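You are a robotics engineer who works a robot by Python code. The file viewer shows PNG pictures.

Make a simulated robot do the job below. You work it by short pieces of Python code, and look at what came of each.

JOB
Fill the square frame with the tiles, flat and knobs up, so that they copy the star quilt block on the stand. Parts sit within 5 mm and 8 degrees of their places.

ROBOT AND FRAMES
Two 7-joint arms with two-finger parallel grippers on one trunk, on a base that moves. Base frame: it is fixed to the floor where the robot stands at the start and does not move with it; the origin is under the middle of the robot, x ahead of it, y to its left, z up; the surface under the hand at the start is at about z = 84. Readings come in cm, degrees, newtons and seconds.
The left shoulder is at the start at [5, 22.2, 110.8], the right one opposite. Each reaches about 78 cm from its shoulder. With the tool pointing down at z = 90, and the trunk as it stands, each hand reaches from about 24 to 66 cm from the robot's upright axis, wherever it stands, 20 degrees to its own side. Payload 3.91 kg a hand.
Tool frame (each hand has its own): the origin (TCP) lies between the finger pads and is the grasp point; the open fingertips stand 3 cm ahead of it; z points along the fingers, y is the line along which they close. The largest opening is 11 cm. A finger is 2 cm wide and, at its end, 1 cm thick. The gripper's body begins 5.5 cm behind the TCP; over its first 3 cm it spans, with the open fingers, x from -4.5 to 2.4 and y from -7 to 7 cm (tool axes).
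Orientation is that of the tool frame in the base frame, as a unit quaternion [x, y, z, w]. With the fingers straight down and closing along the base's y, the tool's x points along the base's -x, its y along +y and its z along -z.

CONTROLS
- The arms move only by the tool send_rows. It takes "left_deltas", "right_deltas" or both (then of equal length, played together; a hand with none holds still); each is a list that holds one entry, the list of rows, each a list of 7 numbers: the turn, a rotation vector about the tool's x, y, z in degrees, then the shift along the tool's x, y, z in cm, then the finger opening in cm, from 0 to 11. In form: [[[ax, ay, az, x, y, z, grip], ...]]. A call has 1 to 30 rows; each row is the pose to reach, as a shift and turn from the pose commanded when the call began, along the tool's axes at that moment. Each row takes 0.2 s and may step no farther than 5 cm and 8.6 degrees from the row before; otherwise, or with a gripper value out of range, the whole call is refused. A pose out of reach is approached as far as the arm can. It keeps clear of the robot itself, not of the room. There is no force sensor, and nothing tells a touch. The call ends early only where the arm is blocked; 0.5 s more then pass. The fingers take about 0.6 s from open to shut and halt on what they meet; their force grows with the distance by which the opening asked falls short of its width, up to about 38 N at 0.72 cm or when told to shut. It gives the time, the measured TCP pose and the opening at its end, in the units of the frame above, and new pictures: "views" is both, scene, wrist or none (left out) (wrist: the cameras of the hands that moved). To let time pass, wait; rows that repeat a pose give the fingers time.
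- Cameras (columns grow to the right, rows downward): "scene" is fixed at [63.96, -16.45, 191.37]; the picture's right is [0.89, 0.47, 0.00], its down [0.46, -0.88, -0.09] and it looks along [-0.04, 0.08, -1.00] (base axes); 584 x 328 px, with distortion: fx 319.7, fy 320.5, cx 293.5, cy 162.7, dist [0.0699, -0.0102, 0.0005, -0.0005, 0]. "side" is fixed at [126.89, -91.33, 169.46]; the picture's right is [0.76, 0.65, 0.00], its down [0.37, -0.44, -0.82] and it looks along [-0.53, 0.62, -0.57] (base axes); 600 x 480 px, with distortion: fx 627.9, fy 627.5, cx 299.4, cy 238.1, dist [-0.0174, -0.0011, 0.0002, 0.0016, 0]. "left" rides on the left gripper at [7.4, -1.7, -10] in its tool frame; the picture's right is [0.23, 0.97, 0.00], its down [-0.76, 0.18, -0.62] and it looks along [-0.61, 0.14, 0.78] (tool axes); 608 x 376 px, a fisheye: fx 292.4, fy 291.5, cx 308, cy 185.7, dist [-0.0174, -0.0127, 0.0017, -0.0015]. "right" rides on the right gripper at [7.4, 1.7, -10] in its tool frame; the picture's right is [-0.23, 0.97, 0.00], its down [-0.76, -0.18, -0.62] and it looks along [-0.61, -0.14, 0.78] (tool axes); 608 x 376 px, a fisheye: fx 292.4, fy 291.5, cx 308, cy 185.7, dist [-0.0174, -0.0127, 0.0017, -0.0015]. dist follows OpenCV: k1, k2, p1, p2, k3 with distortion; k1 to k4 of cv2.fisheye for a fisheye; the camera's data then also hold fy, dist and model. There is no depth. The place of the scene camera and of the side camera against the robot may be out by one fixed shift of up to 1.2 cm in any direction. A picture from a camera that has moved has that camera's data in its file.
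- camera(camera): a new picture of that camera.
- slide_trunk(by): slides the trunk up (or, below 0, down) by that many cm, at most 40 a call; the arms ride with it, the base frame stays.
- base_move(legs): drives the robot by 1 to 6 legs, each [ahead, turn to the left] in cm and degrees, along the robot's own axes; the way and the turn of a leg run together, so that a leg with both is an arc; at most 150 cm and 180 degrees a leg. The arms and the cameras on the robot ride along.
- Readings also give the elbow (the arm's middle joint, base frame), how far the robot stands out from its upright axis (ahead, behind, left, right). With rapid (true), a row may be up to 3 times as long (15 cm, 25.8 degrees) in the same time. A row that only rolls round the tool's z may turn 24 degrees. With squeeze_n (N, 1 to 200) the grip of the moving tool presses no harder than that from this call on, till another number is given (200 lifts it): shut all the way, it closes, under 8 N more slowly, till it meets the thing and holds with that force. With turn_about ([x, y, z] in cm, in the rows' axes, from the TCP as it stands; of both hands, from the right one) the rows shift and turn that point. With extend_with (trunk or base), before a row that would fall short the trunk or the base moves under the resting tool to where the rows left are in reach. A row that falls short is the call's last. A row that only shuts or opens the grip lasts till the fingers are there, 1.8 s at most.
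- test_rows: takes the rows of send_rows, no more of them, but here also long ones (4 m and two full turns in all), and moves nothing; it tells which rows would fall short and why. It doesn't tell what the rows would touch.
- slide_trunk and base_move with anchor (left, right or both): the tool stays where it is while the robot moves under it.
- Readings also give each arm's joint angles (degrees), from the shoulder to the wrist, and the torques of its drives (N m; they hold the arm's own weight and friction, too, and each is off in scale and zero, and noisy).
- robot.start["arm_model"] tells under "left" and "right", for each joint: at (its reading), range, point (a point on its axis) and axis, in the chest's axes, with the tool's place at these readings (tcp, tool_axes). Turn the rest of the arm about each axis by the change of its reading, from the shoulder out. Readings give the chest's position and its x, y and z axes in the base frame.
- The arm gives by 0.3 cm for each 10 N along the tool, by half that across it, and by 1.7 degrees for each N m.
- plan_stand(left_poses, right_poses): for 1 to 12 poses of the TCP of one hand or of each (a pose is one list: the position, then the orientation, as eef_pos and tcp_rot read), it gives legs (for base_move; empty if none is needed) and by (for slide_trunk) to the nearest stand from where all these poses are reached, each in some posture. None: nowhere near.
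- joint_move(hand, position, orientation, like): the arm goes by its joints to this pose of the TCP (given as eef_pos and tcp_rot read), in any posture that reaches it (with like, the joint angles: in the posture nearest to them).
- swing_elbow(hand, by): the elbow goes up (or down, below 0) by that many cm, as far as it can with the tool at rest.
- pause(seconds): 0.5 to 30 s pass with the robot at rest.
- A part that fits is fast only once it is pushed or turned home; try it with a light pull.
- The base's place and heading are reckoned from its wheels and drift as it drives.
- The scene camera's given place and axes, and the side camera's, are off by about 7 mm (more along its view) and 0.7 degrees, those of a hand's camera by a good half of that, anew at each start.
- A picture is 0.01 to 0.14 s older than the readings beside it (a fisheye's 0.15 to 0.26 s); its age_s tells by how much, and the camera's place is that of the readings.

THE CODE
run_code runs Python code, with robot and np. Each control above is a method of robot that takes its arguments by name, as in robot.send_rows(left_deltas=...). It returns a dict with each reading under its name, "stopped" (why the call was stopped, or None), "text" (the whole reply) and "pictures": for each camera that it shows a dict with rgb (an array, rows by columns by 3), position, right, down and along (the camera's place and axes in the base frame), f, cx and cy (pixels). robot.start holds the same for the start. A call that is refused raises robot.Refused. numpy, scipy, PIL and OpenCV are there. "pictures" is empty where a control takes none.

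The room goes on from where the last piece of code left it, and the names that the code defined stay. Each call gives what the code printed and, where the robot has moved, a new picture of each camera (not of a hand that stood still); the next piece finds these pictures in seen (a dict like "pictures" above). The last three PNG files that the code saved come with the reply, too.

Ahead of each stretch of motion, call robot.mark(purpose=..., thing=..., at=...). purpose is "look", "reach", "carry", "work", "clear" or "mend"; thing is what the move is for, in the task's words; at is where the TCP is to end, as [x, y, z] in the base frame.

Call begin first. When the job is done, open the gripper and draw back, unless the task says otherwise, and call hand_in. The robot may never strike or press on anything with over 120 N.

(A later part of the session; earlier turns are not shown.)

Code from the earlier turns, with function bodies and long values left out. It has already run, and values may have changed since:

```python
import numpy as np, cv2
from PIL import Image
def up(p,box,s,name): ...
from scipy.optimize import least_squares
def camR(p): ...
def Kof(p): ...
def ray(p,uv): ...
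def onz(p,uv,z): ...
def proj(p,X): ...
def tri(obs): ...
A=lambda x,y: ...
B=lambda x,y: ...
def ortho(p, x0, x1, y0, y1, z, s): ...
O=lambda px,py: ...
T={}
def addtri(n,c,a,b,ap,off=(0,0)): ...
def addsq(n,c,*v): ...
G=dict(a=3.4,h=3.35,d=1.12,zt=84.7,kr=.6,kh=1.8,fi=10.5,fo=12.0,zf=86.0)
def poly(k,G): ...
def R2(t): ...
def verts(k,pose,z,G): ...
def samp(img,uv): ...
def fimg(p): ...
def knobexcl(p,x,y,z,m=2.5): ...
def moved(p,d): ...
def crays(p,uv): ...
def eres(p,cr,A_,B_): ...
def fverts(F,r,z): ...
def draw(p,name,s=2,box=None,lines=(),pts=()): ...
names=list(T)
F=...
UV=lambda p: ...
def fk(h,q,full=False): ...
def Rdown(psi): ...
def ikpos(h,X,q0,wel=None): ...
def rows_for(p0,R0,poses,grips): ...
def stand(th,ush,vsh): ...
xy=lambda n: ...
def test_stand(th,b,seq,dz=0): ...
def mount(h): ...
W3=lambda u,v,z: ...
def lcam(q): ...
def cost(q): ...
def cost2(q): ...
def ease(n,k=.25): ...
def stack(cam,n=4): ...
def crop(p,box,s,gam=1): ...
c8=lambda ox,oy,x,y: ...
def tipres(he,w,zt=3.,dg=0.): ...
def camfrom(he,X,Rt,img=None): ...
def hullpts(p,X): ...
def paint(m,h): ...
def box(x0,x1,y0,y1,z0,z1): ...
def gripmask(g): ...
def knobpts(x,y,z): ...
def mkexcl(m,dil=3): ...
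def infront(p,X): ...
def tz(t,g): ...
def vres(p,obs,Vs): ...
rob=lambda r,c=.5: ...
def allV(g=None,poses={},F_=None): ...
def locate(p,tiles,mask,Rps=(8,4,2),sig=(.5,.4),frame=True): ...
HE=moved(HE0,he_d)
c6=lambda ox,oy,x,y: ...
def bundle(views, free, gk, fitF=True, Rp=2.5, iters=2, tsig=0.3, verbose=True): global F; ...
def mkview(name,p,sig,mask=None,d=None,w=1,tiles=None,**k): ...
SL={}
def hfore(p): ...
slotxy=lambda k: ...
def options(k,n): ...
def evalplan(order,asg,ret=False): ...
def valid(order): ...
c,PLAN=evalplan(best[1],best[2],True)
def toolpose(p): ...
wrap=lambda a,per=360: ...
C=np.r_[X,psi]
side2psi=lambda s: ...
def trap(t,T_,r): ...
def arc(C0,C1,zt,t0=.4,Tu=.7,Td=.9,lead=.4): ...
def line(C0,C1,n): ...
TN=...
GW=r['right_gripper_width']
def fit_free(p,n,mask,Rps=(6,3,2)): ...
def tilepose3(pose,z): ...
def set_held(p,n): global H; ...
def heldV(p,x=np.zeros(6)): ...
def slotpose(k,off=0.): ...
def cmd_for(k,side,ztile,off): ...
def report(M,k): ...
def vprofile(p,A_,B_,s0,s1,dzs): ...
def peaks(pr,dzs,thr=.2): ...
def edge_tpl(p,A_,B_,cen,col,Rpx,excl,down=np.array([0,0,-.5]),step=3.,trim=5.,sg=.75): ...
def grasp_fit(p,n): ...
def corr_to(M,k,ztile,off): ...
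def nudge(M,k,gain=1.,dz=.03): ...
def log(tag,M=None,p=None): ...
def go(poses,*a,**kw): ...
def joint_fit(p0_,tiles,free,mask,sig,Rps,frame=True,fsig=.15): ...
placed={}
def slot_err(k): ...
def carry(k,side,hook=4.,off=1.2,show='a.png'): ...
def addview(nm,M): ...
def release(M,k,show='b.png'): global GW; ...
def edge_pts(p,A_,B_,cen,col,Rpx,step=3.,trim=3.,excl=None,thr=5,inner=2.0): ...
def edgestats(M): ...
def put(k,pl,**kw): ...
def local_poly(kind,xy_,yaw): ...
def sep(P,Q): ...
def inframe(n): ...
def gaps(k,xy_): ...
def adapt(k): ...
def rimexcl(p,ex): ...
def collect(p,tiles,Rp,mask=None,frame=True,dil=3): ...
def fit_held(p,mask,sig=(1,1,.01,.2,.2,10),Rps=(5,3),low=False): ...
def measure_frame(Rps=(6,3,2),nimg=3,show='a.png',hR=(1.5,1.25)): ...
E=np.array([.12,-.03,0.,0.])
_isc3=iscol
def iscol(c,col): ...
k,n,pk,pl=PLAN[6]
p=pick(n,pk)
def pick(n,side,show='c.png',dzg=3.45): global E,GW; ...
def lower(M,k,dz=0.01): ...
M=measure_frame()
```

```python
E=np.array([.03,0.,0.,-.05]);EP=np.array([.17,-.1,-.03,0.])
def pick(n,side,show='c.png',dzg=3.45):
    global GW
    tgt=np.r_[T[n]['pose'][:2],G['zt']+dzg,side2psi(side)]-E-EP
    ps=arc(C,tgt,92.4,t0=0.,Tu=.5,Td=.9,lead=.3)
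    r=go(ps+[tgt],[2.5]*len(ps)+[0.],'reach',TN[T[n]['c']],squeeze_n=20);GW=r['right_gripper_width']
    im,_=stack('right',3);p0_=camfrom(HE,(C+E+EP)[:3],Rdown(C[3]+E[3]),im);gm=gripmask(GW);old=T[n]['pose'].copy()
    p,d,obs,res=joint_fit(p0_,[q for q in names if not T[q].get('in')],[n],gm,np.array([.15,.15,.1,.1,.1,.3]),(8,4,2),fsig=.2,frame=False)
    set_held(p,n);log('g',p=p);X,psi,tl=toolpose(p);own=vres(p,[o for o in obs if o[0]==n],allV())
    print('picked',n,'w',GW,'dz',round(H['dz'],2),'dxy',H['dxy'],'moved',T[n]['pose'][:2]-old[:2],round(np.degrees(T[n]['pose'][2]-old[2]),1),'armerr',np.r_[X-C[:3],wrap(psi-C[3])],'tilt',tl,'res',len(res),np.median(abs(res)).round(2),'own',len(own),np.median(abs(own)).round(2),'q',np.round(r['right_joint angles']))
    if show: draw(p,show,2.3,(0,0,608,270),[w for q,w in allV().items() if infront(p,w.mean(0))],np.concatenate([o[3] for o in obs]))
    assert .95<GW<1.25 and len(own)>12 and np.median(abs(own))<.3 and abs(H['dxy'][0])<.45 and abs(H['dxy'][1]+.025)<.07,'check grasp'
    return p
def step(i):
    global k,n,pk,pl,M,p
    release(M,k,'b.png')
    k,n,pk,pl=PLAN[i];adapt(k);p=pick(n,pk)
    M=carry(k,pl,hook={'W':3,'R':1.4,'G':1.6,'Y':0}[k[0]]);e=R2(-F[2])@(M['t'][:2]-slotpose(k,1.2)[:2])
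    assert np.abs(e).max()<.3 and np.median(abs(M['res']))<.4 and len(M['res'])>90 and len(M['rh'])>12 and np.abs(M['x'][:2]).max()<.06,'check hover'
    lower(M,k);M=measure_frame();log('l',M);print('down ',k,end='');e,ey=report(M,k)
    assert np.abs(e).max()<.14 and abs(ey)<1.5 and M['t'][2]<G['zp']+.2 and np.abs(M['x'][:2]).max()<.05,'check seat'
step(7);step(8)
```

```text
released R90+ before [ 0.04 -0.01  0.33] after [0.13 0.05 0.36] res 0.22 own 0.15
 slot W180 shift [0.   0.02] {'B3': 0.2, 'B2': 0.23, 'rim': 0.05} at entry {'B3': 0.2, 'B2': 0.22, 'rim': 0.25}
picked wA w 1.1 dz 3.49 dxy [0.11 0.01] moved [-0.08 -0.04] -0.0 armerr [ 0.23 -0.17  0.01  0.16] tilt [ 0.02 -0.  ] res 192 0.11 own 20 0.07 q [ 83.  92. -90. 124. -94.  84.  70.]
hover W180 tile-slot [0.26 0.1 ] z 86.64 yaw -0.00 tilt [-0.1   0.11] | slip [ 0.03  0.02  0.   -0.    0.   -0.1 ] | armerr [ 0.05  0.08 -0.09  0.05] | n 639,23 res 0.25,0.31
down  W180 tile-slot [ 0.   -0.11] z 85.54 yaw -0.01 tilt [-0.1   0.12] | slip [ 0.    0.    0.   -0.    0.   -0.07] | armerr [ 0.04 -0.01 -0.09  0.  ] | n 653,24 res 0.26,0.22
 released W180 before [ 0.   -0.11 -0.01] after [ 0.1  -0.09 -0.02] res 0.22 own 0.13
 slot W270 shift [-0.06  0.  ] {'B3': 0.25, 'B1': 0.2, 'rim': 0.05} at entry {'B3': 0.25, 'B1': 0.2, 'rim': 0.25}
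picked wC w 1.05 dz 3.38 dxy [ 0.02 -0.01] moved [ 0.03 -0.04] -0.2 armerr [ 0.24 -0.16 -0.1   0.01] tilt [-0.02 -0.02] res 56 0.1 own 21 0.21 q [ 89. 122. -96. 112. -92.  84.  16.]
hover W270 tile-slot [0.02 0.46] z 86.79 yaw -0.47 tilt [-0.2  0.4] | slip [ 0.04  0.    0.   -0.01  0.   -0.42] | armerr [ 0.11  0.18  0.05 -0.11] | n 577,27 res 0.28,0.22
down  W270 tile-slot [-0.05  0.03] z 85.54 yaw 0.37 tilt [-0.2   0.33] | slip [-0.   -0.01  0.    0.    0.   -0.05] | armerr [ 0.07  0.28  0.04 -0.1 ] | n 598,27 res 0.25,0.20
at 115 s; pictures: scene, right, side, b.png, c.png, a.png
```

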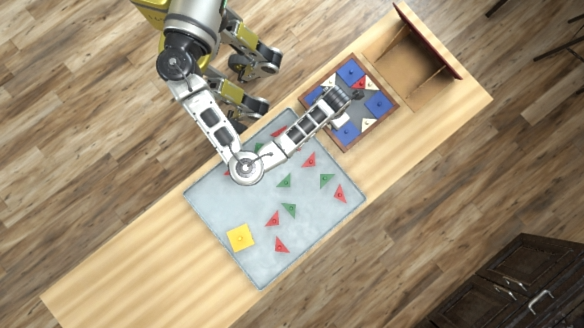

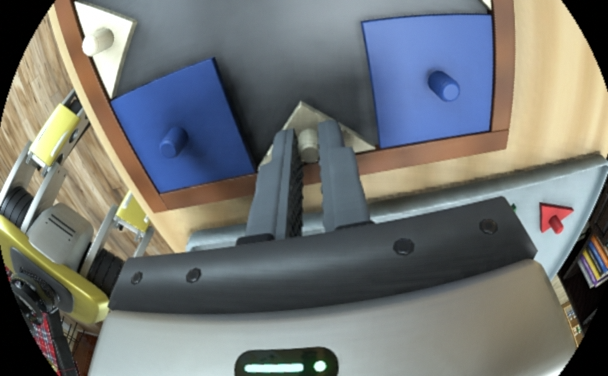

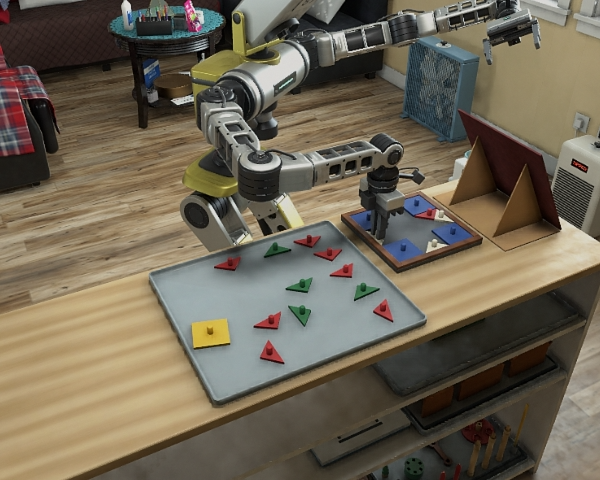

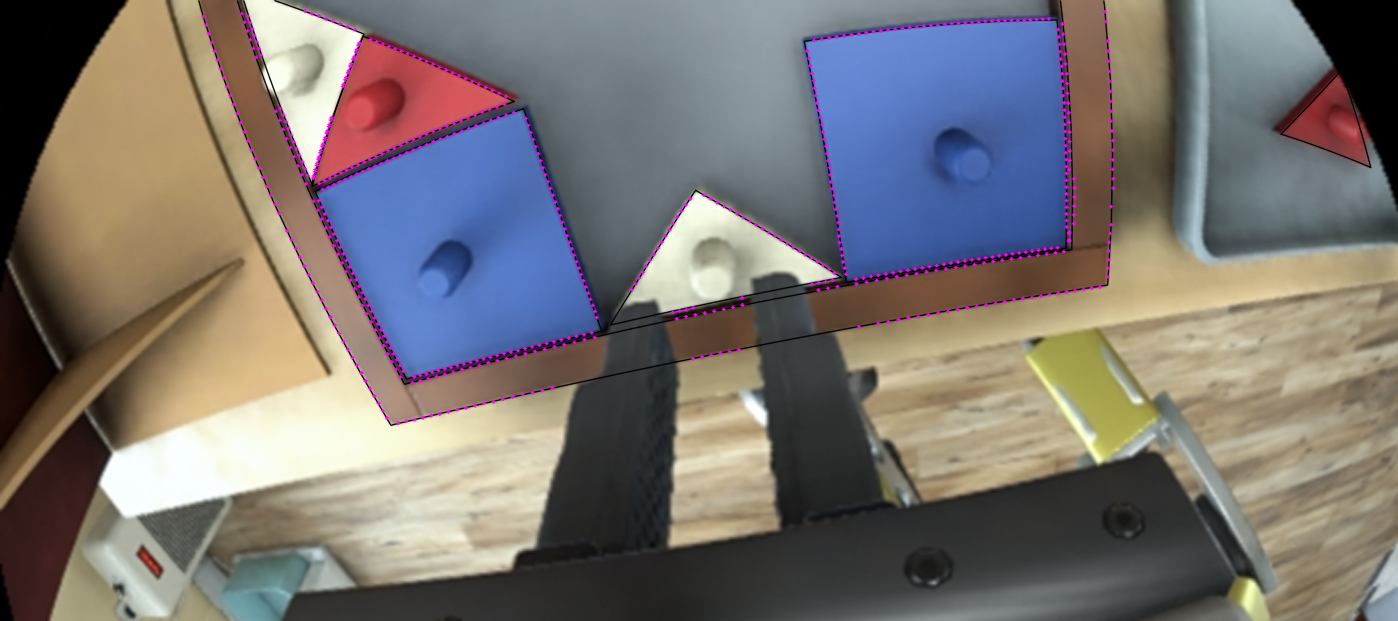

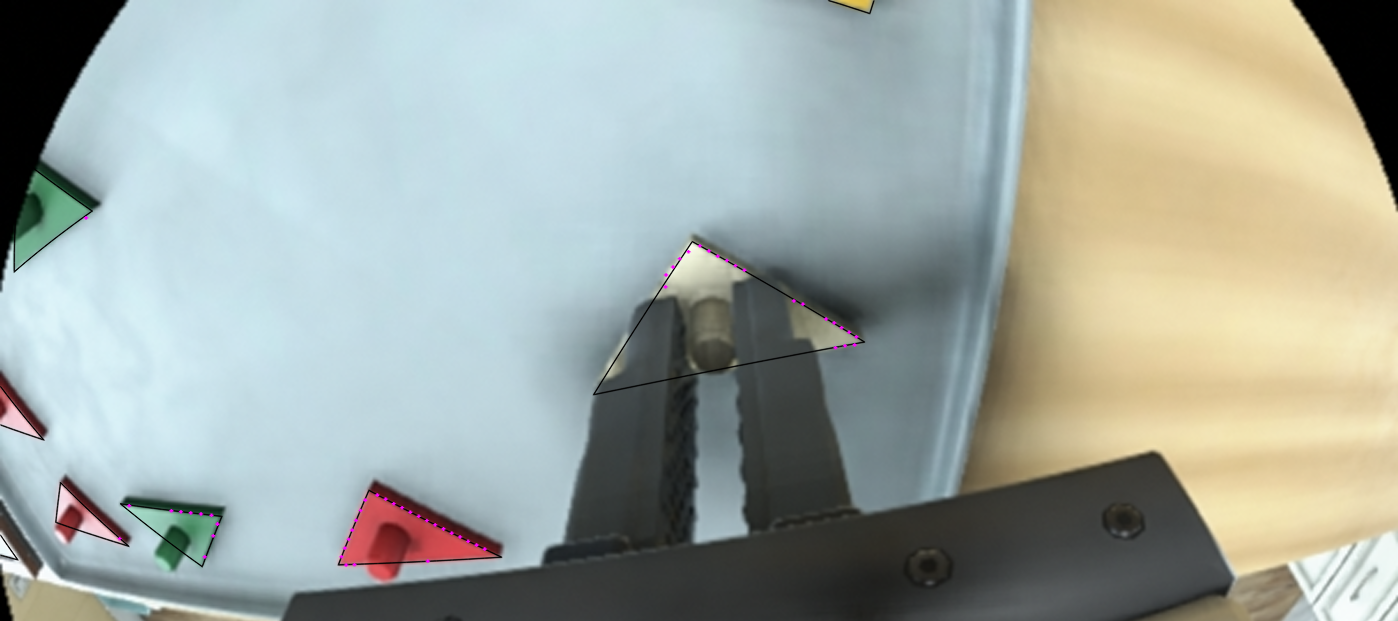

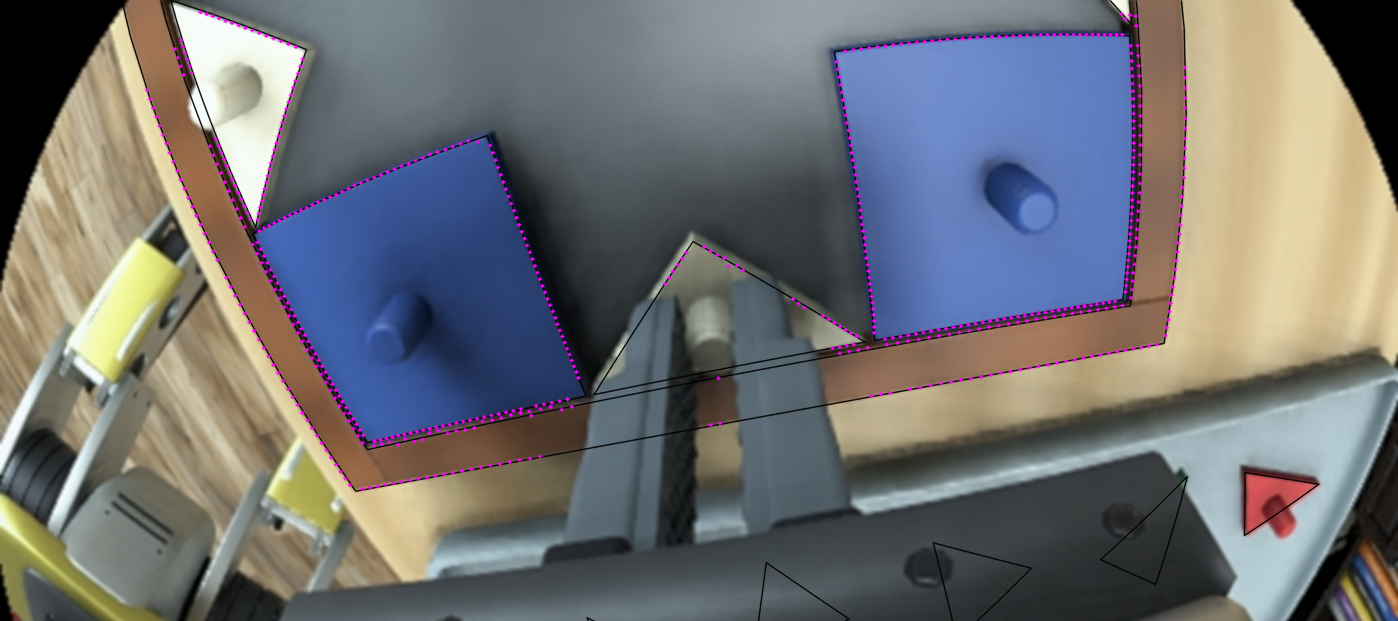

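```python
Mb=M;pr_=release(M,k,'b.png')
def orthoF(p,x0,x1,y0,y1,z,s):
    us=np.arange(x1,x0,-1/s);vs=np.arange(y1,y0,-1/s);Vv,Uu=np.meshgrid(vs,us);W=np.c_[Uu.ravel(),Vv.ravel()]@R2(F[2]).T+F[:2]
    uv=proj(p,np.c_[W,np.full(len(W),z)]).astype(np.float32);return cv2.remap(p['rgb'],uv[:,0].reshape(Uu.shape),uv[:,1].reshape(Uu.shape),cv2.INTER_CUBIC)
Image.fromarray(np.hstack([orthoF(q,-6,6,-12.5,-5.5,G['zp'],80) for q in (Mb['p'],pr_)])).save('a.png')
print(toolpose(Mb['p']),toolpose(pr_),C)
```

```text
released W270 before [-0.05  0.03  0.37] after [-0.13  0.12  0.11] res 0.24 own 0.24
(array([63.14, 10.79, 88.91]), np.float64(-110.66869783204527), array([-0.32, -0.22])) (array([63.11, 10.7 , 92.04]), np.float64(-110.61953349730209), array([-0.51, -0.29])) [  63.08   10.51   92.17 -110.57]
at 117 s; pictures: scene, right, side, b.png, a.png
```

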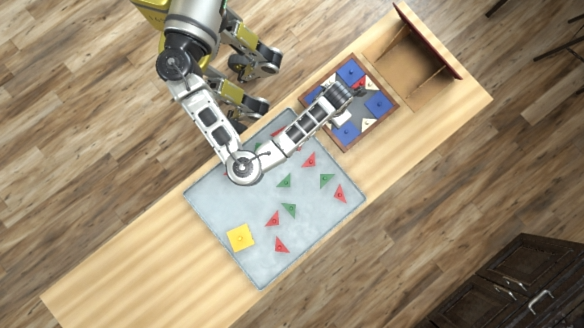

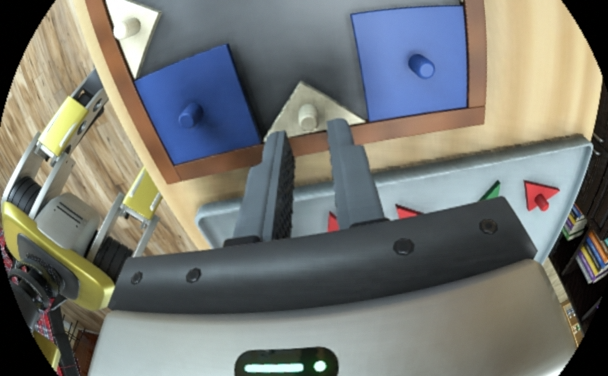

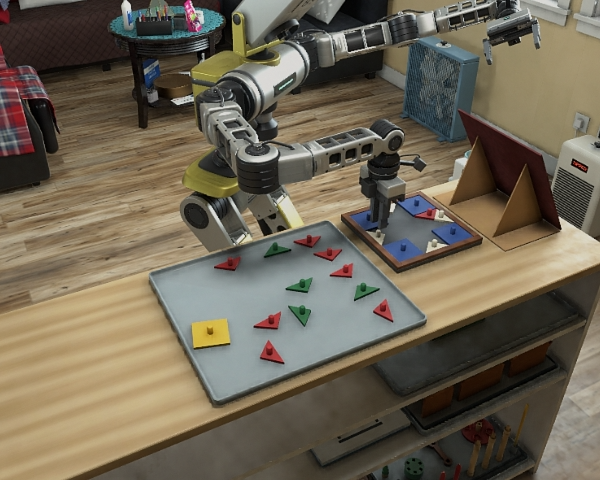

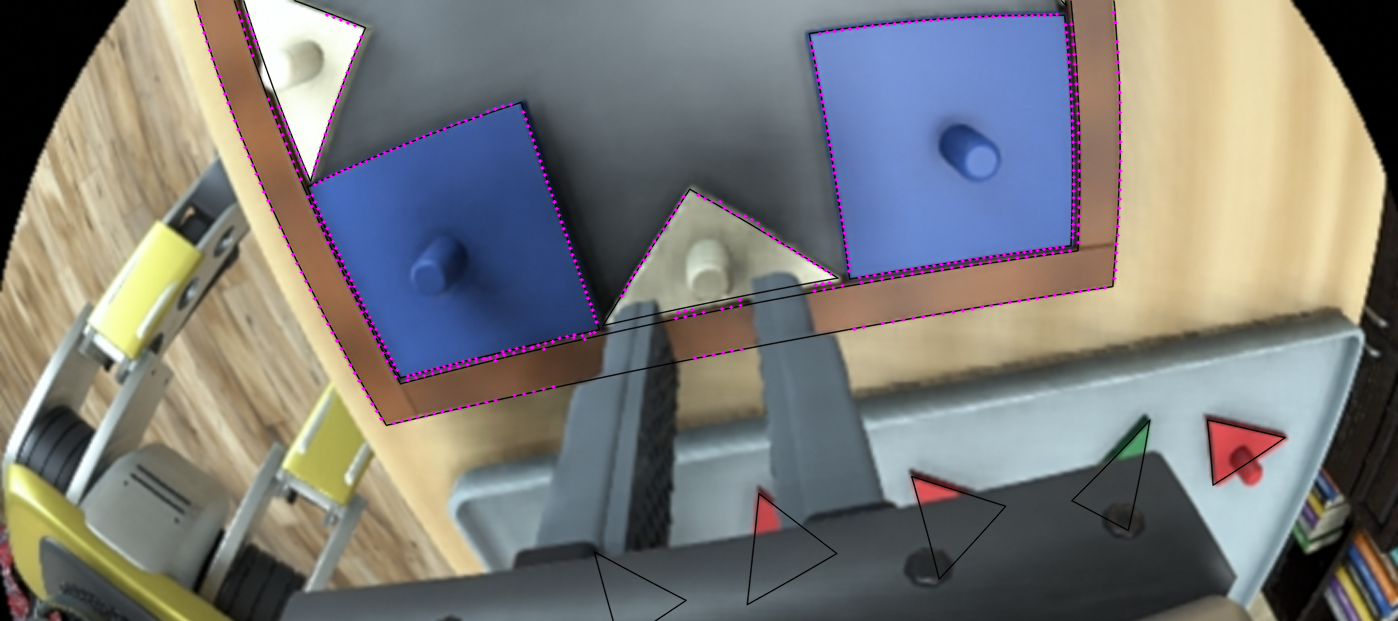

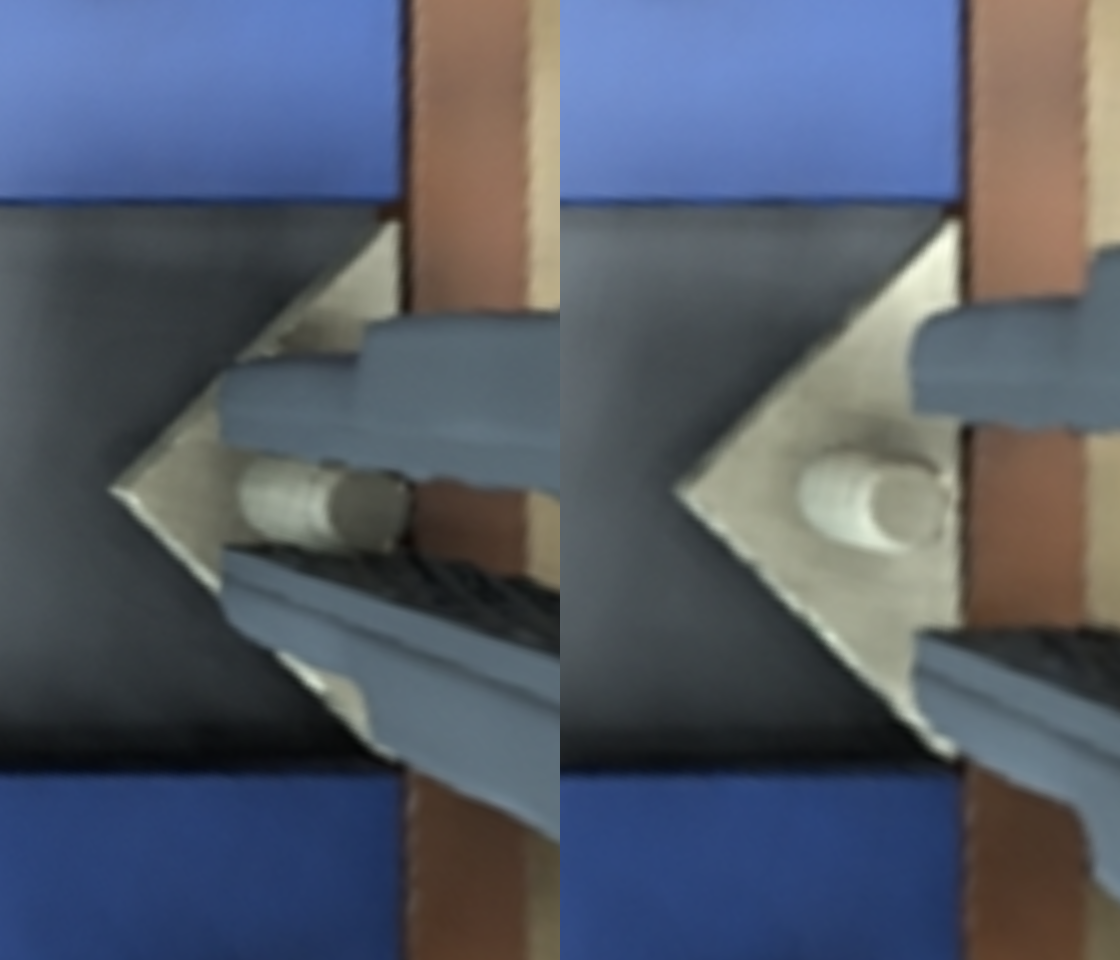

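```python
_ep=edge_pts
def huey(c,col):
    r,g,b=c[...,0]+1,c[...,1]+1,c[...,2]+1
    return {'r':(r>1.3*g)&(r>1.25*b),'b':(b>1.35*r)&(b>1.15*g),'g':(g>1.2*r)&(g>1.05*b),'y':(r>1.3*b),'w':(r>1.02*b),'f':r>1.08*b}[col]
def edge_pts(p,A_,B_,cen,col,Rpx,**kw):
    u=_ep(p,A_,B_,cen,col,Rpx,**kw)
    if not len(u) or col=='f': return u
    X=onz(p,u,A_[2]);tg=proj(p,X+1e-3*(B_-A_))-proj(p,X);tg/=np.linalg.norm(tg,axis=1)[:,None];n=np.c_[tg[:,1],-tg[:,0]];n*=-np.sign((n*(proj(p,X+.01*(cen-X))-proj(p,X))).sum(1))[:,None]
    w=((proj(p,X-[0,0,.5])-proj(p,X))*n).sum(1)
    ci=samp(fimg(p),u-2*n);co=samp(fimg(p),u+np.clip(w/2,.9,1.6)[:,None]*n);ci2=samp(fimg(p),u-5*n)
    ok=(w<.6)|((w>1.8)&huey(co,col)&(co.sum(1)<.8*ci.sum(1))&(abs(ci.sum(1)/ci2.sum(1)-1)<.12))
    return u[ok]
def setpose(k,e): sp=slotpose(k);T[placed[k]]['pose']=np.r_[sp[:2]+R2(F[2])@np.array(e[:2]),T[placed[k]]['pose'][2]+np.radians(e[2]-slot_err(k)[2])]
setpose('R90+',(.06,0,.33));setpose('W180',(.03,-.1,0));setpose('W270',(-.05,.03,.3))
pf=robot.camera(camera='right')['pictures']['right'];tl=list(placed.values())
p,d,obs,res=joint_fit(pr_,tl,tl,gripmask(GW),np.array([.2,.2,.2,.15,.15,.3]),(3,2),fsig=.04)
print(np.median(abs(res)),toolpose(p),{q:slot_err(q).round(2).tolist() for q in placed})
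draw(p,'a.png',2.3,(0,0,608,270),[w for q,w in allV().items() if infront(p,w.mean(0))],np.concatenate([o[3] for o in obs]))
Vs=allV();print([(o[0],o[1],len(o[3]),np.median(vres(p,[o],Vs)).round(2).item()) for o in obs])
```

```text
0.1370851132672452 (array([63.14, 10.64, 92.03]), np.float64(-110.66349703544078), array([-0.28, -0.21])) {'B3': [-0.06, 0.01, -0.13], 'B1': [-0.04, 0.02, 0.15], 'B0': [-0.02, 0.02, -0.07], 'B2': [-0.01, 0.02, -0.28], 'W0': [0.0, 0.07, 0.06], 'W90': [0.04, -0.01, -0.14], 'R90+': [0.06, 0.0, 0.33], 'W180': [0.06, -0.16, 0.11], 'W270': [-0.02, 0.02, 0.23]}
[('bA', 0, 29, -0.31), ('bA', 1, 28, -0.04), ('bA', 2, 33, -0.16), ('bD', 0, 30, 0.02), ('bD', 1, 31, 0.05), ('wA', 0, 19, 0.14), ('wA', 2, 19, 0.02), ('wC', 0, 16, 0.03), ('wC', 2, 8, 0.19), ('fi', 0, 24, -0.12), ('fi', 2, 37, 0.04), ('fi', 3, 52, -0.22), ('fo', 0, 28, 0.15), ('fo', 2, 47, 0.14), ('fo', 3, 51, 0.09)]
at 117 s; pictures: a.png
```

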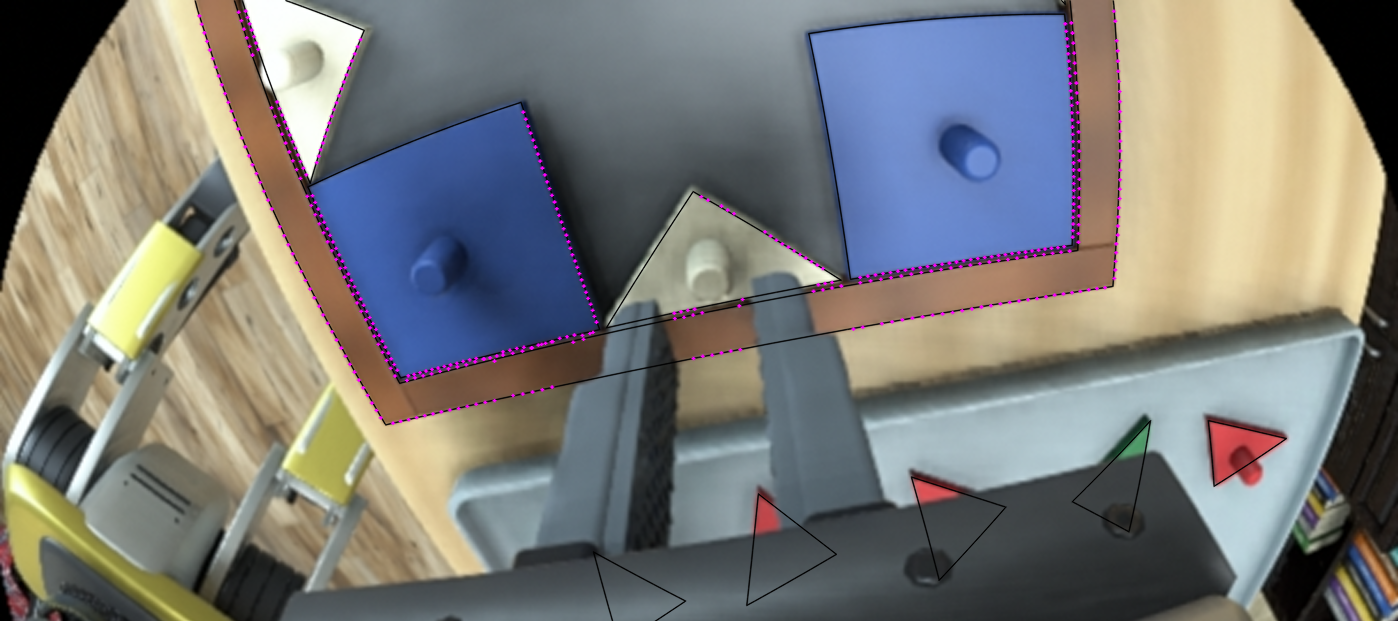

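```python
def release(M,k,show='b.png'):
    global GW,PR
    n=H['n'];T[n]['pose']=np.r_[M['t'][:2],np.radians(M['yaw'])];T[n]['in']=True;placed[k]=n;e0=slot_err(k)
    dz=float(np.clip(M['t'][2]-G['zp'],0,.2));c0=C-[0,0,dz,0]
    pre=[c0] if dz>.06 else []
    if not pre: c0=C.copy()
    ps=pre+[c0]+[c0+[0,0,z,0] for z in (.6,1.8,2.9,3.3)]
    r=go(ps,[0.]*len(pre)+[2.0]*5,'clear',TN[T[n]['c']]);GW=r['right_gripper_width']
    im,_=stack('right',3);p0_=camfrom(HE,C[:3]+E[:3]-[0,0,.2],Rdown(C[3]+E[3]),im);gm=gripmask(GW);tl=list(placed.values())
    p,d,obs,res=joint_fit(p0_,tl,[],gm,np.array([.3,.3,.3,.15,.15,.3]),(8,4,2))
    p,d,obs,res=joint_fit(p,tl,[n],gm,np.array([.2,.2,.2,.15,.15,.3]),(3,2),fsig=.03);own=vres(p,[o for o in obs if o[0]==n],allV())
    print(' released',k,'before',e0,'after',slot_err(k),'res',np.median(abs(res)).round(2),'own',len(own),np.median(abs(own)).round(2));PR=p
    if show: draw(p,show,2.3,(0,0,608,270),[w for q,w in allV().items() if infront(p,w.mean(0))],np.concatenate([o[3] for o in obs]))
    assert len(own)>12 and np.median(abs(own))<.45,'check release'
    return p
def refit_near(M,k):
    near=[q for q in placed.values() if np.linalg.norm(T[q]['pose'][:2]-slotxy(k))<(6.5 if k!='Y' else 11)];old={q:T[q]['pose'].copy() for q in near}
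    p,d,obs,res=joint_fit(M['p'],M['tiles'],near,M['mask'],np.array([.1,.1,.1,.1,.1,.2]),(2.5,),fsig=.025)
    print('   neighbours moved',{q:(R2(-F[2])@(T[q]['pose']-old[q])[:2]).round(2).tolist() for q in near})
    V,t,R_=heldV(p,M['x']);M.update(p=p,t=t,yaw=np.degrees(np.arctan2(R_[1,0],R_[0,0])),R=R_,obs=obs,res=res)
def adapt(k,quiet=False):
    nom=SL[k]['nom'];want={'W':.2,'R':.075,'G':.08,'Y':.3}[k[0]]
    def f(x):
        g=gaps(k,x);return np.r_[(x-nom),[8*max(0,(.05 if q=='rim' else want)-v) for q,v in g.items()]]
    SL[k]['xy']=least_squares(f,nom).x
    sh=lambda g:{q:round(float(v),2) for q,v in g.items() if v<.45}
    if not quiet: print(' slot',k,'shift',SL[k]['xy']-nom,sh(gaps(k,SL[k]['xy'])),'at entry',sh(gaps(k,SL[k]['xy']+SL[k]['off'])))
def step(i,rel=True):
    global k,n,pk,pl,M,p
    if rel: release(M,k,'b.png')
    k,n,pk,pl=PLAN[i];adapt(k,True);p=pick(n,pk)
    M=carry(k,pl,hook={'W':3,'R':1.4,'G':1.6,'Y':0}[k[0]]);e=R2(-F[2])@(M['t'][:2]-slotpose(k,1.2)[:2])
    assert np.abs(e).max()<.35 and np.median(abs(M['res']))<.4 and len(M['res'])>90 and len(M['rh'])>12 and np.abs(M['x'][:2]).max()<.06,'check hover'
    refit_near(M,k);adapt(k);assert min(gaps(k,SL[k]['xy']+SL[k]['off']).values())>.18,'check room'
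    lower(M,k);M=measure_frame();log('l',M);print('down ',k,end='');e,ey=report(M,k)
    assert np.abs(e).max()<.14 and abs(ey)<1.5 and M['t'][2]<G['zp']+.2 and np.abs(M['x'][:2]).max()<.05,'check seat'
step(9,False);step(10)
```

```text
picked rG w 1.09 dz 3.51 dxy [ 0.09 -0.01] moved [-0.07  0.08] 0.3 armerr [ 0.19  0.04  0.03 -0.24] tilt [0.01 0.  ] res 106 0.08 own 43 0.11 q [ 86.  49. -89.  57. -91.  86. -25.]
hover R270+ tile-slot [-0.06  0.56] z 86.80 yaw 0.10 tilt [0.07 0.23] | slip [ 0.   -0.    0.   -0.   -0.    0.13] | armerr [ 0.17  0.05  0.07 -0.08] | n 631,59 res 0.22,0.07
   neighbours moved {'bD': [0.03, 0.0], 'wC': [-0.01, -0.01]}
 slot R270+ shift [-0. -0.] {'B1': 0.07, 'W270': 0.14, 'rim': 0.06} at entry {'B1': 0.21, 'W270': 0.32}
down  R270+ tile-slot [-0.03  0.07] z 85.59 yaw 0.44 tilt [0.02 0.09] | slip [-0.   -0.01 -0.   -0.01  0.    0.33] | armerr [0.17 0.1  0.12 0.23] | n 571,19 res 0.23,0.08
 released R270+ before [-0.03  0.07  0.44] after [-0.07  0.04  0.22] res 0.17 own 28 0.37
picked rE w 1.09 dz 3.39 dxy [-0.09 -0.03] moved [0.   0.05] 0.0 armerr [ 0.1  -0.06 -0.09  0.16] tilt [ 0.   -0.01] res 225 0.18 own 20 0.1 q [ 81.  88. -87.  87. -90.  84.  23.]
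hover R180+ tile-slot [0.55 0.34] z 86.79 yaw 0.30 tilt [-0.13  0.12] | slip [ 0.   -0.02  0.    0.   -0.    0.17] | armerr [0.13 0.14 0.06 0.08] | n 489,22 res 0.22,0.09
   neighbours moved {'bA': [-0.01, 0.0], 'wA': [0.03, 0.02]}
 slot R180+ shift [ 0.18 -0.  ] {'B3': 0.07, 'W180': 0.07, 'rim': 0.24} at entry {'B3': 0.21, 'W180': 0.26}
down  R180+ tile-slot [0.09 0.01] z 85.52 yaw -0.34 tilt [-0.19  0.07] | slip [ 0.   -0.01 -0.    0.   -0.    0.08] | armerr [ 0.22  0.11  0.02 -0.17] | n 446,18 res 0.14,0.11
at 137 s; pictures: scene, right, side, b.png, c.png, a.png
```

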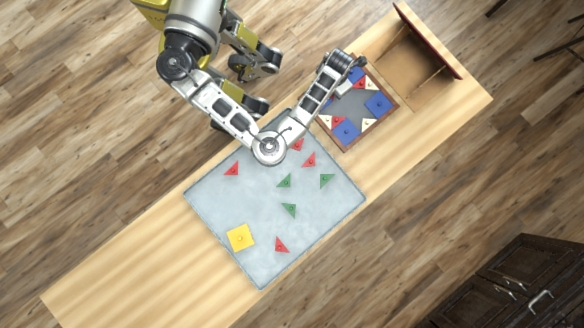

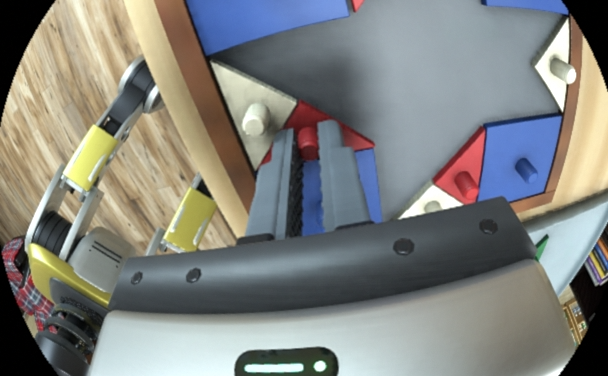

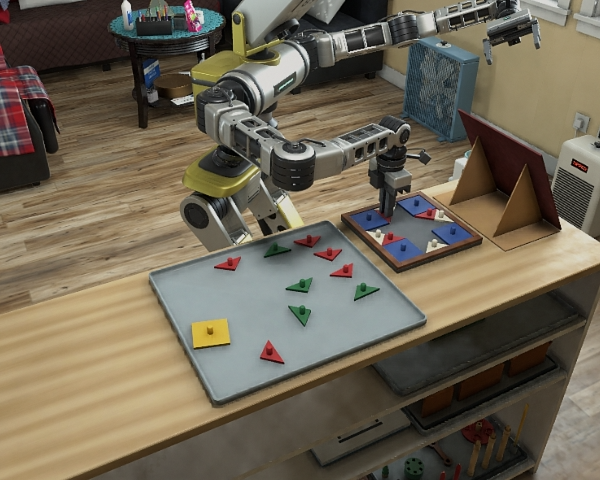

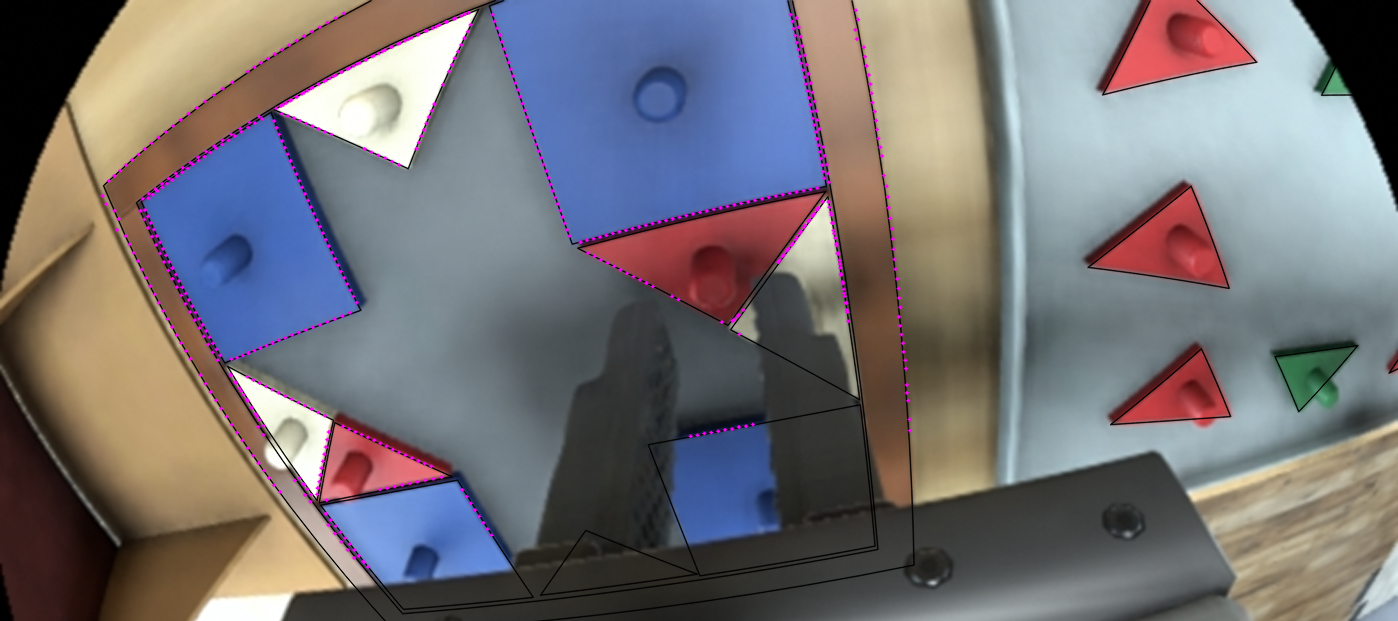

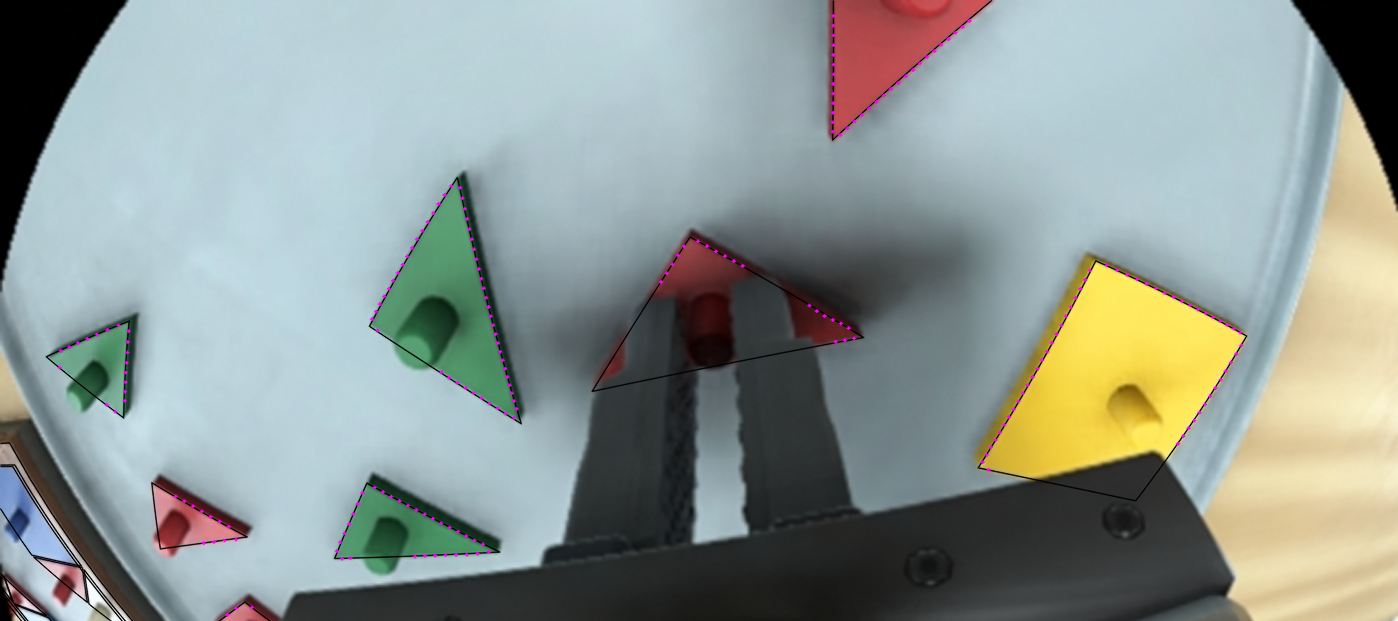

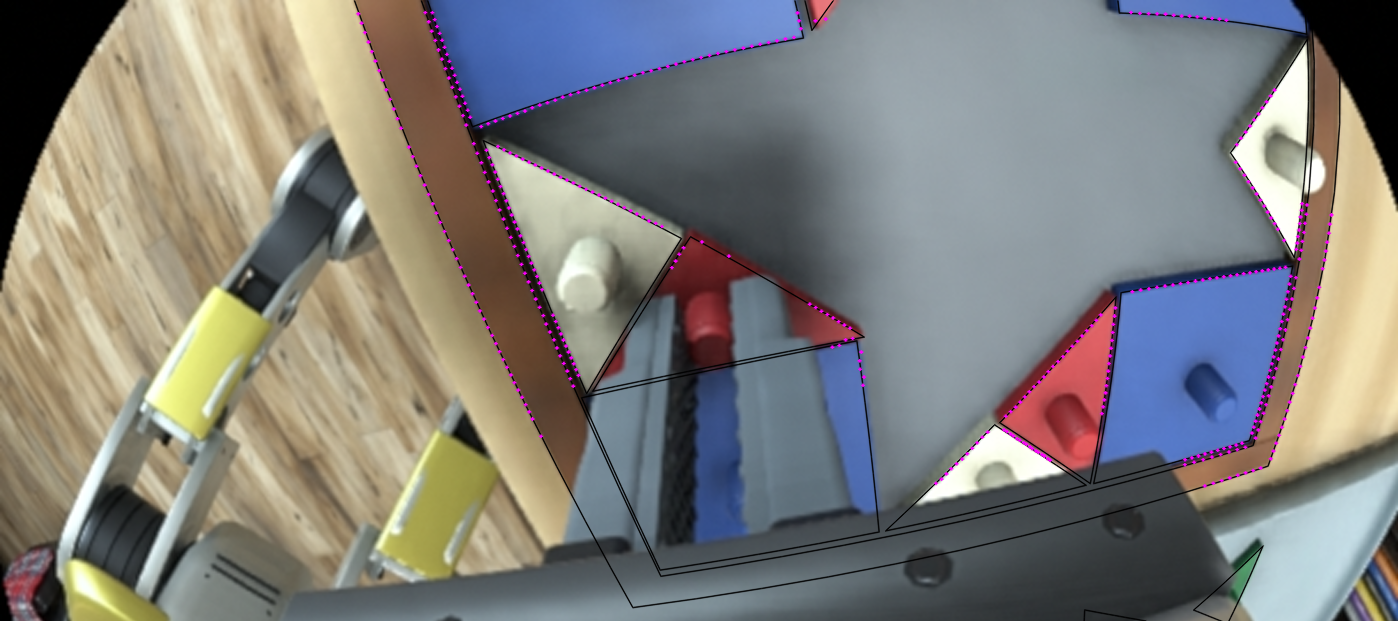

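```python
def slide(M,k,xy_):
    SL[k]['xy']=np.array(xy_,float);c=corr_to(M,k,G['zp']+.02,0);c[3]=C[3]
    go([C+(c-C)*.55,c,c,c],[0.]*4,'carry',TN[T[H['n']]['c']]);M=measure_frame();log('s',M);report(M,k);return M
M=slide(M,k,SL[k]['nom']+[.03,0])
near=[placed['W180'],placed['B3']]
p,d,obs,res=joint_fit(M['p'],M['tiles'],near,M['mask'],np.array([.1,.1,.1,.1,.1,.2]),(3,2),fsig=.06);print(slot_err('W180'),slot_err('B3'))
up(M['p'],(180,30,420,200),5.5,'b.png')
```

```text
tile-slot [-0.04 -0.08] z 85.52 yaw -0.36 tilt [-0.18  0.08] | slip [ 0.   -0.01  0.   -0.    0.    0.05] | armerr [ 0.16  0.05 -0.01 -0.16] | n 453,15 res 0.16,0.16
[ 0.05 -0.09 -0.21] [-0.06  0.01  0.1 ]
at 138 s; pictures: scene, side, a.png, b.png
```

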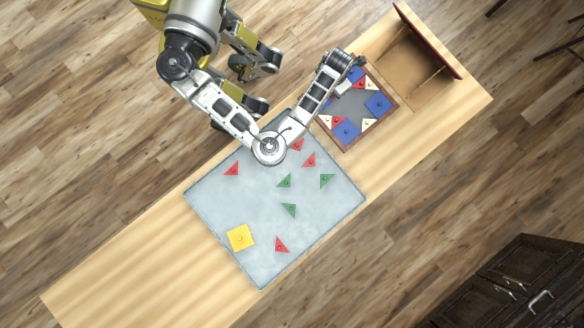

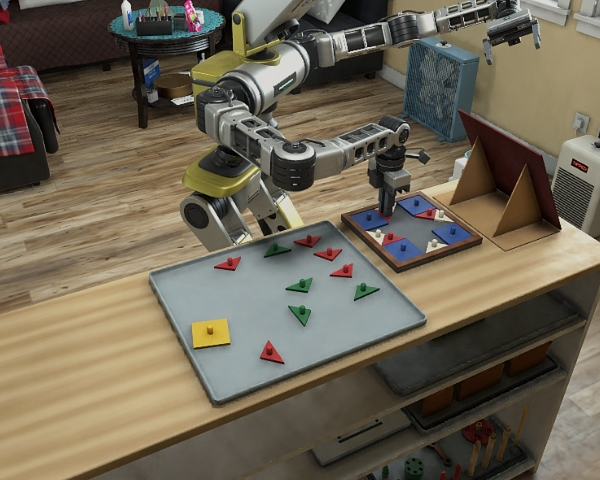

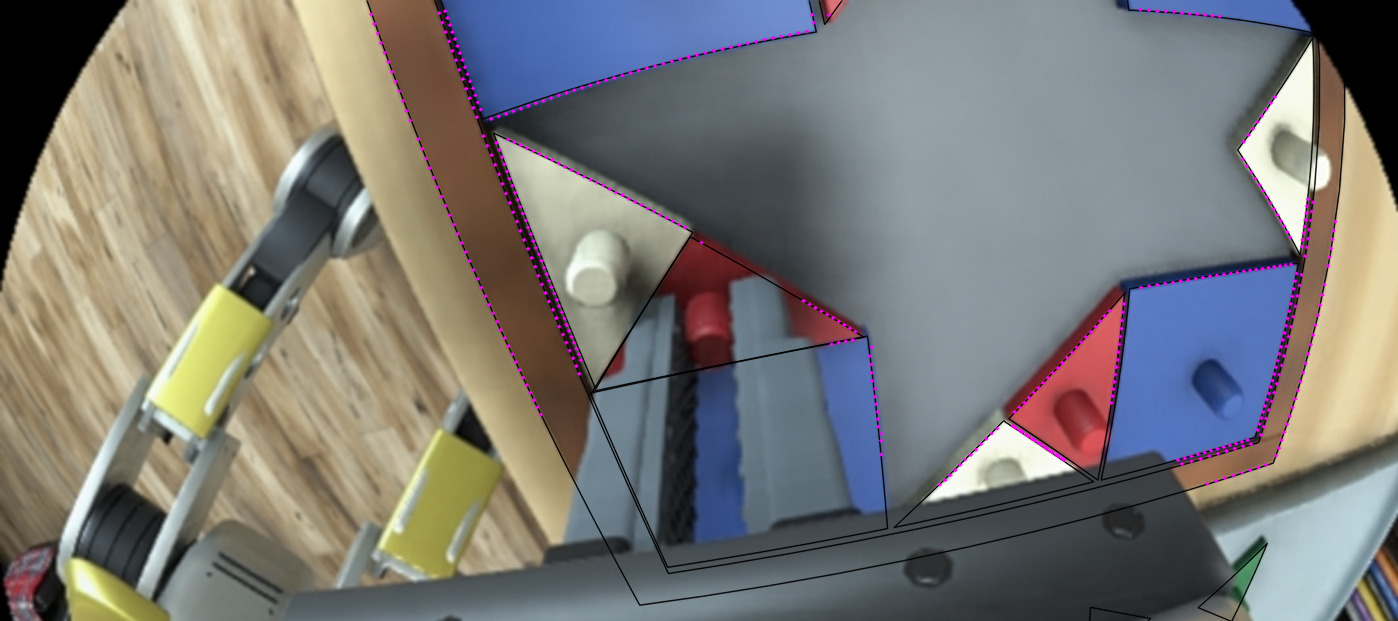

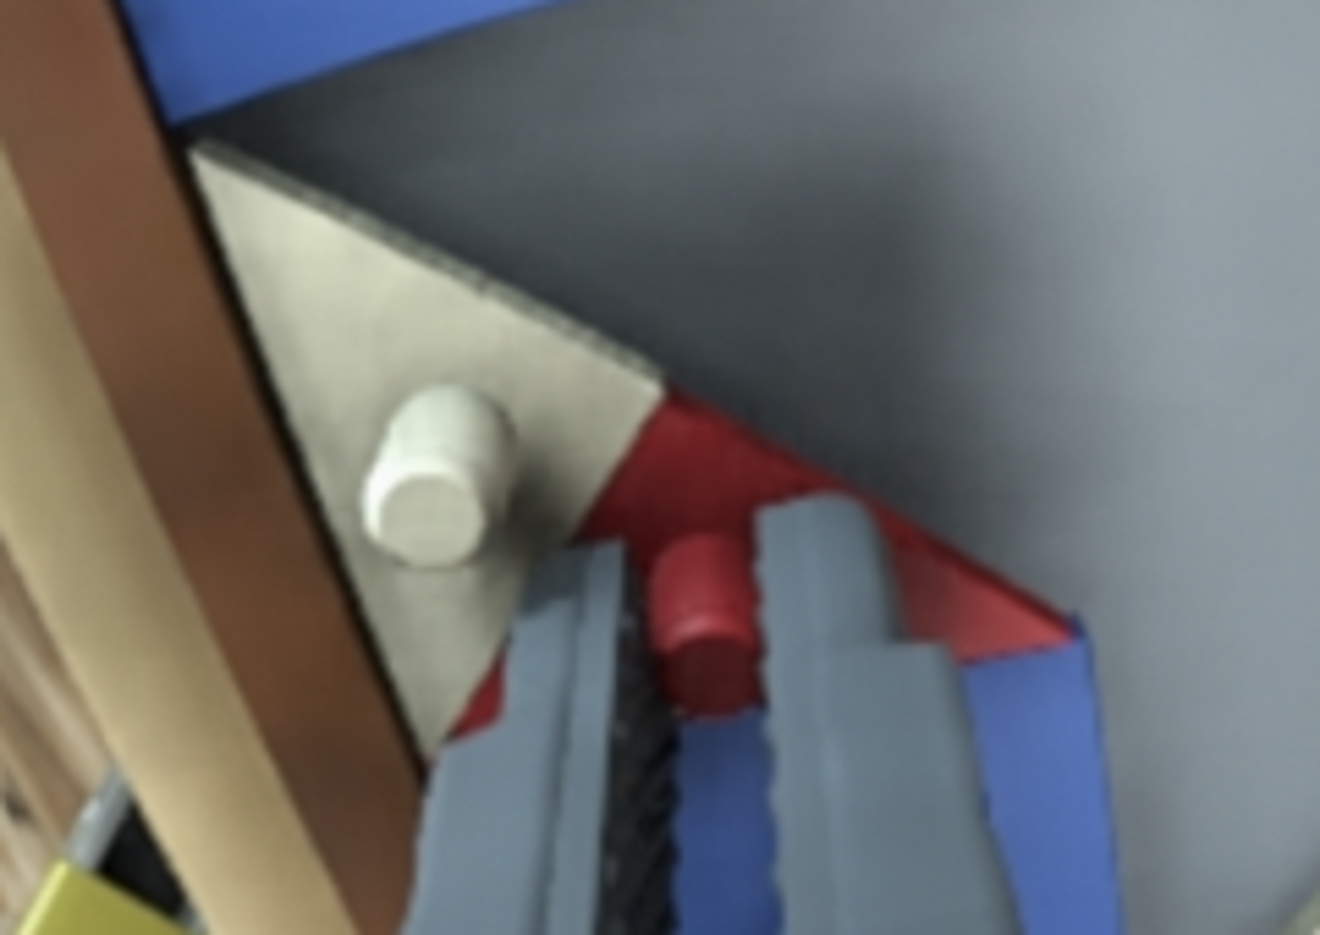

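```python
def adapt(k,quiet=False):
    nom=SL[k]['nom'];want={'W':.2,'R':.06,'G':.06,'Y':.3}[k[0]]
    def f(x):
        g=gaps(k,x);return np.r_[(x-nom),[(8 if q[0] in 'Br' or k=='Y' else 1.6)*max(0,(.05 if q=='rim' else want)-v) for q,v in g.items()]]
    SL[k]['xy']=least_squares(f,nom).x
    sh=lambda g:{q:round(float(v),2) for q,v in g.items() if v<.45}
    if not quiet: print(' slot',k,'shift',SL[k]['xy']-nom,sh(gaps(k,SL[k]['xy'])),'at entry',sh(gaps(k,SL[k]['xy']+SL[k]['off'])))
E=np.array([.1,.06,0.02,-.05]);EP=np.array([.1,-.14,-.05,0.])
step(11);step(12)
```

```text
released R180+ before [-0.04 -0.08 -0.36] after [-0.02 -0.08 -0.44] res 0.12 own 25 0.15
picked rH w 1.07 dz 3.41 dxy [-0.01 -0.04] moved [-0.12 -0.01] 0.4 armerr [ 0.12 -0.11 -0.07 -0.26] tilt [0.01 0.  ] res 47 0.07 own 28 0.09 q [ 86. 121. -95. 137. -95.  83. -43.]
hover R270- tile-slot [0.14 0.6 ] z 86.69 yaw 0.07 tilt [-0.09  0.1 ] | slip [-0.    0.    0.   -0.    0.    0.15] | armerr [ 0.11  0.19 -0.03 -0.13] | n 670,34 res 0.18,0.22
   neighbours moved {'bA': [0.03, -0.0], 'wC': [0.02, -0.0], 'rG': [-0.02, -0.03]}
 slot R270- shift [-0.01  0.01] {'B3': 0.1, 'W270': 0.05, 'R270+': 0.13, 'R180+': 0.21, 'rim': 0.07} at entry {'B3': 0.24, 'W270': 0.24, 'R270+': 0.31, 'R180+': 0.35}
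down  R270- tile-slot [ 0.04 -0.02] z 85.54 yaw 0.24 tilt [-0.2 -0. ] | slip [ 0.    0.01 -0.   -0.01  0.    0.25] | armerr [ 0.12  0.14 -0.04  0.02] | n 711,33 res 0.15,0.28
 released R270- before [ 0.04 -0.02  0.24] after [ 0.04 -0.02  0.14] res 0.14 own 67 0.23
picked rC w 1.08 dz 3.48 dxy [ 0.15 -0.05] moved [-0.15 -0.03] -0.1 armerr [ 0.13  0.03 -0.   -0.08] tilt [ 0.03 -0.08] res 173 0.13 own 24 0.08 q [ 84.  67. -88. 102. -93.  86. -29.]
hover R0- tile-slot [-0.63  0.24] z 86.69 yaw 0.36 tilt [-0.22  0.09] | slip [ 0.01  0.05  0.   -0.    0.    0.54] | armerr [ 0.01  0.16 -0.02 -0.23] | n 649,33 res 0.18,0.13
   neighbours moved {'bD': [-0.0, -0.02], 'wD': [0.01, 0.0]}
 slot R0- shift [0. 0.] {'B1': 0.09, 'W0': 0.17, 'R270+': 0.32, 'rim': 0.06} at entry {'B1': 0.23, 'W0': 0.35, 'R270+': 0.34}
down  R0- tile-slot [0.03 0.01] z 85.59 yaw -0.12 tilt [-0.23  0.12] | slip [ 0.   -0.    0.   -0.    0.    0.13] | armerr [0.   0.19 0.03 0.07] | n 690,16 res 0.15,0.28
at 159 s; pictures: scene, right, side, b.png, c.png, a.png
```

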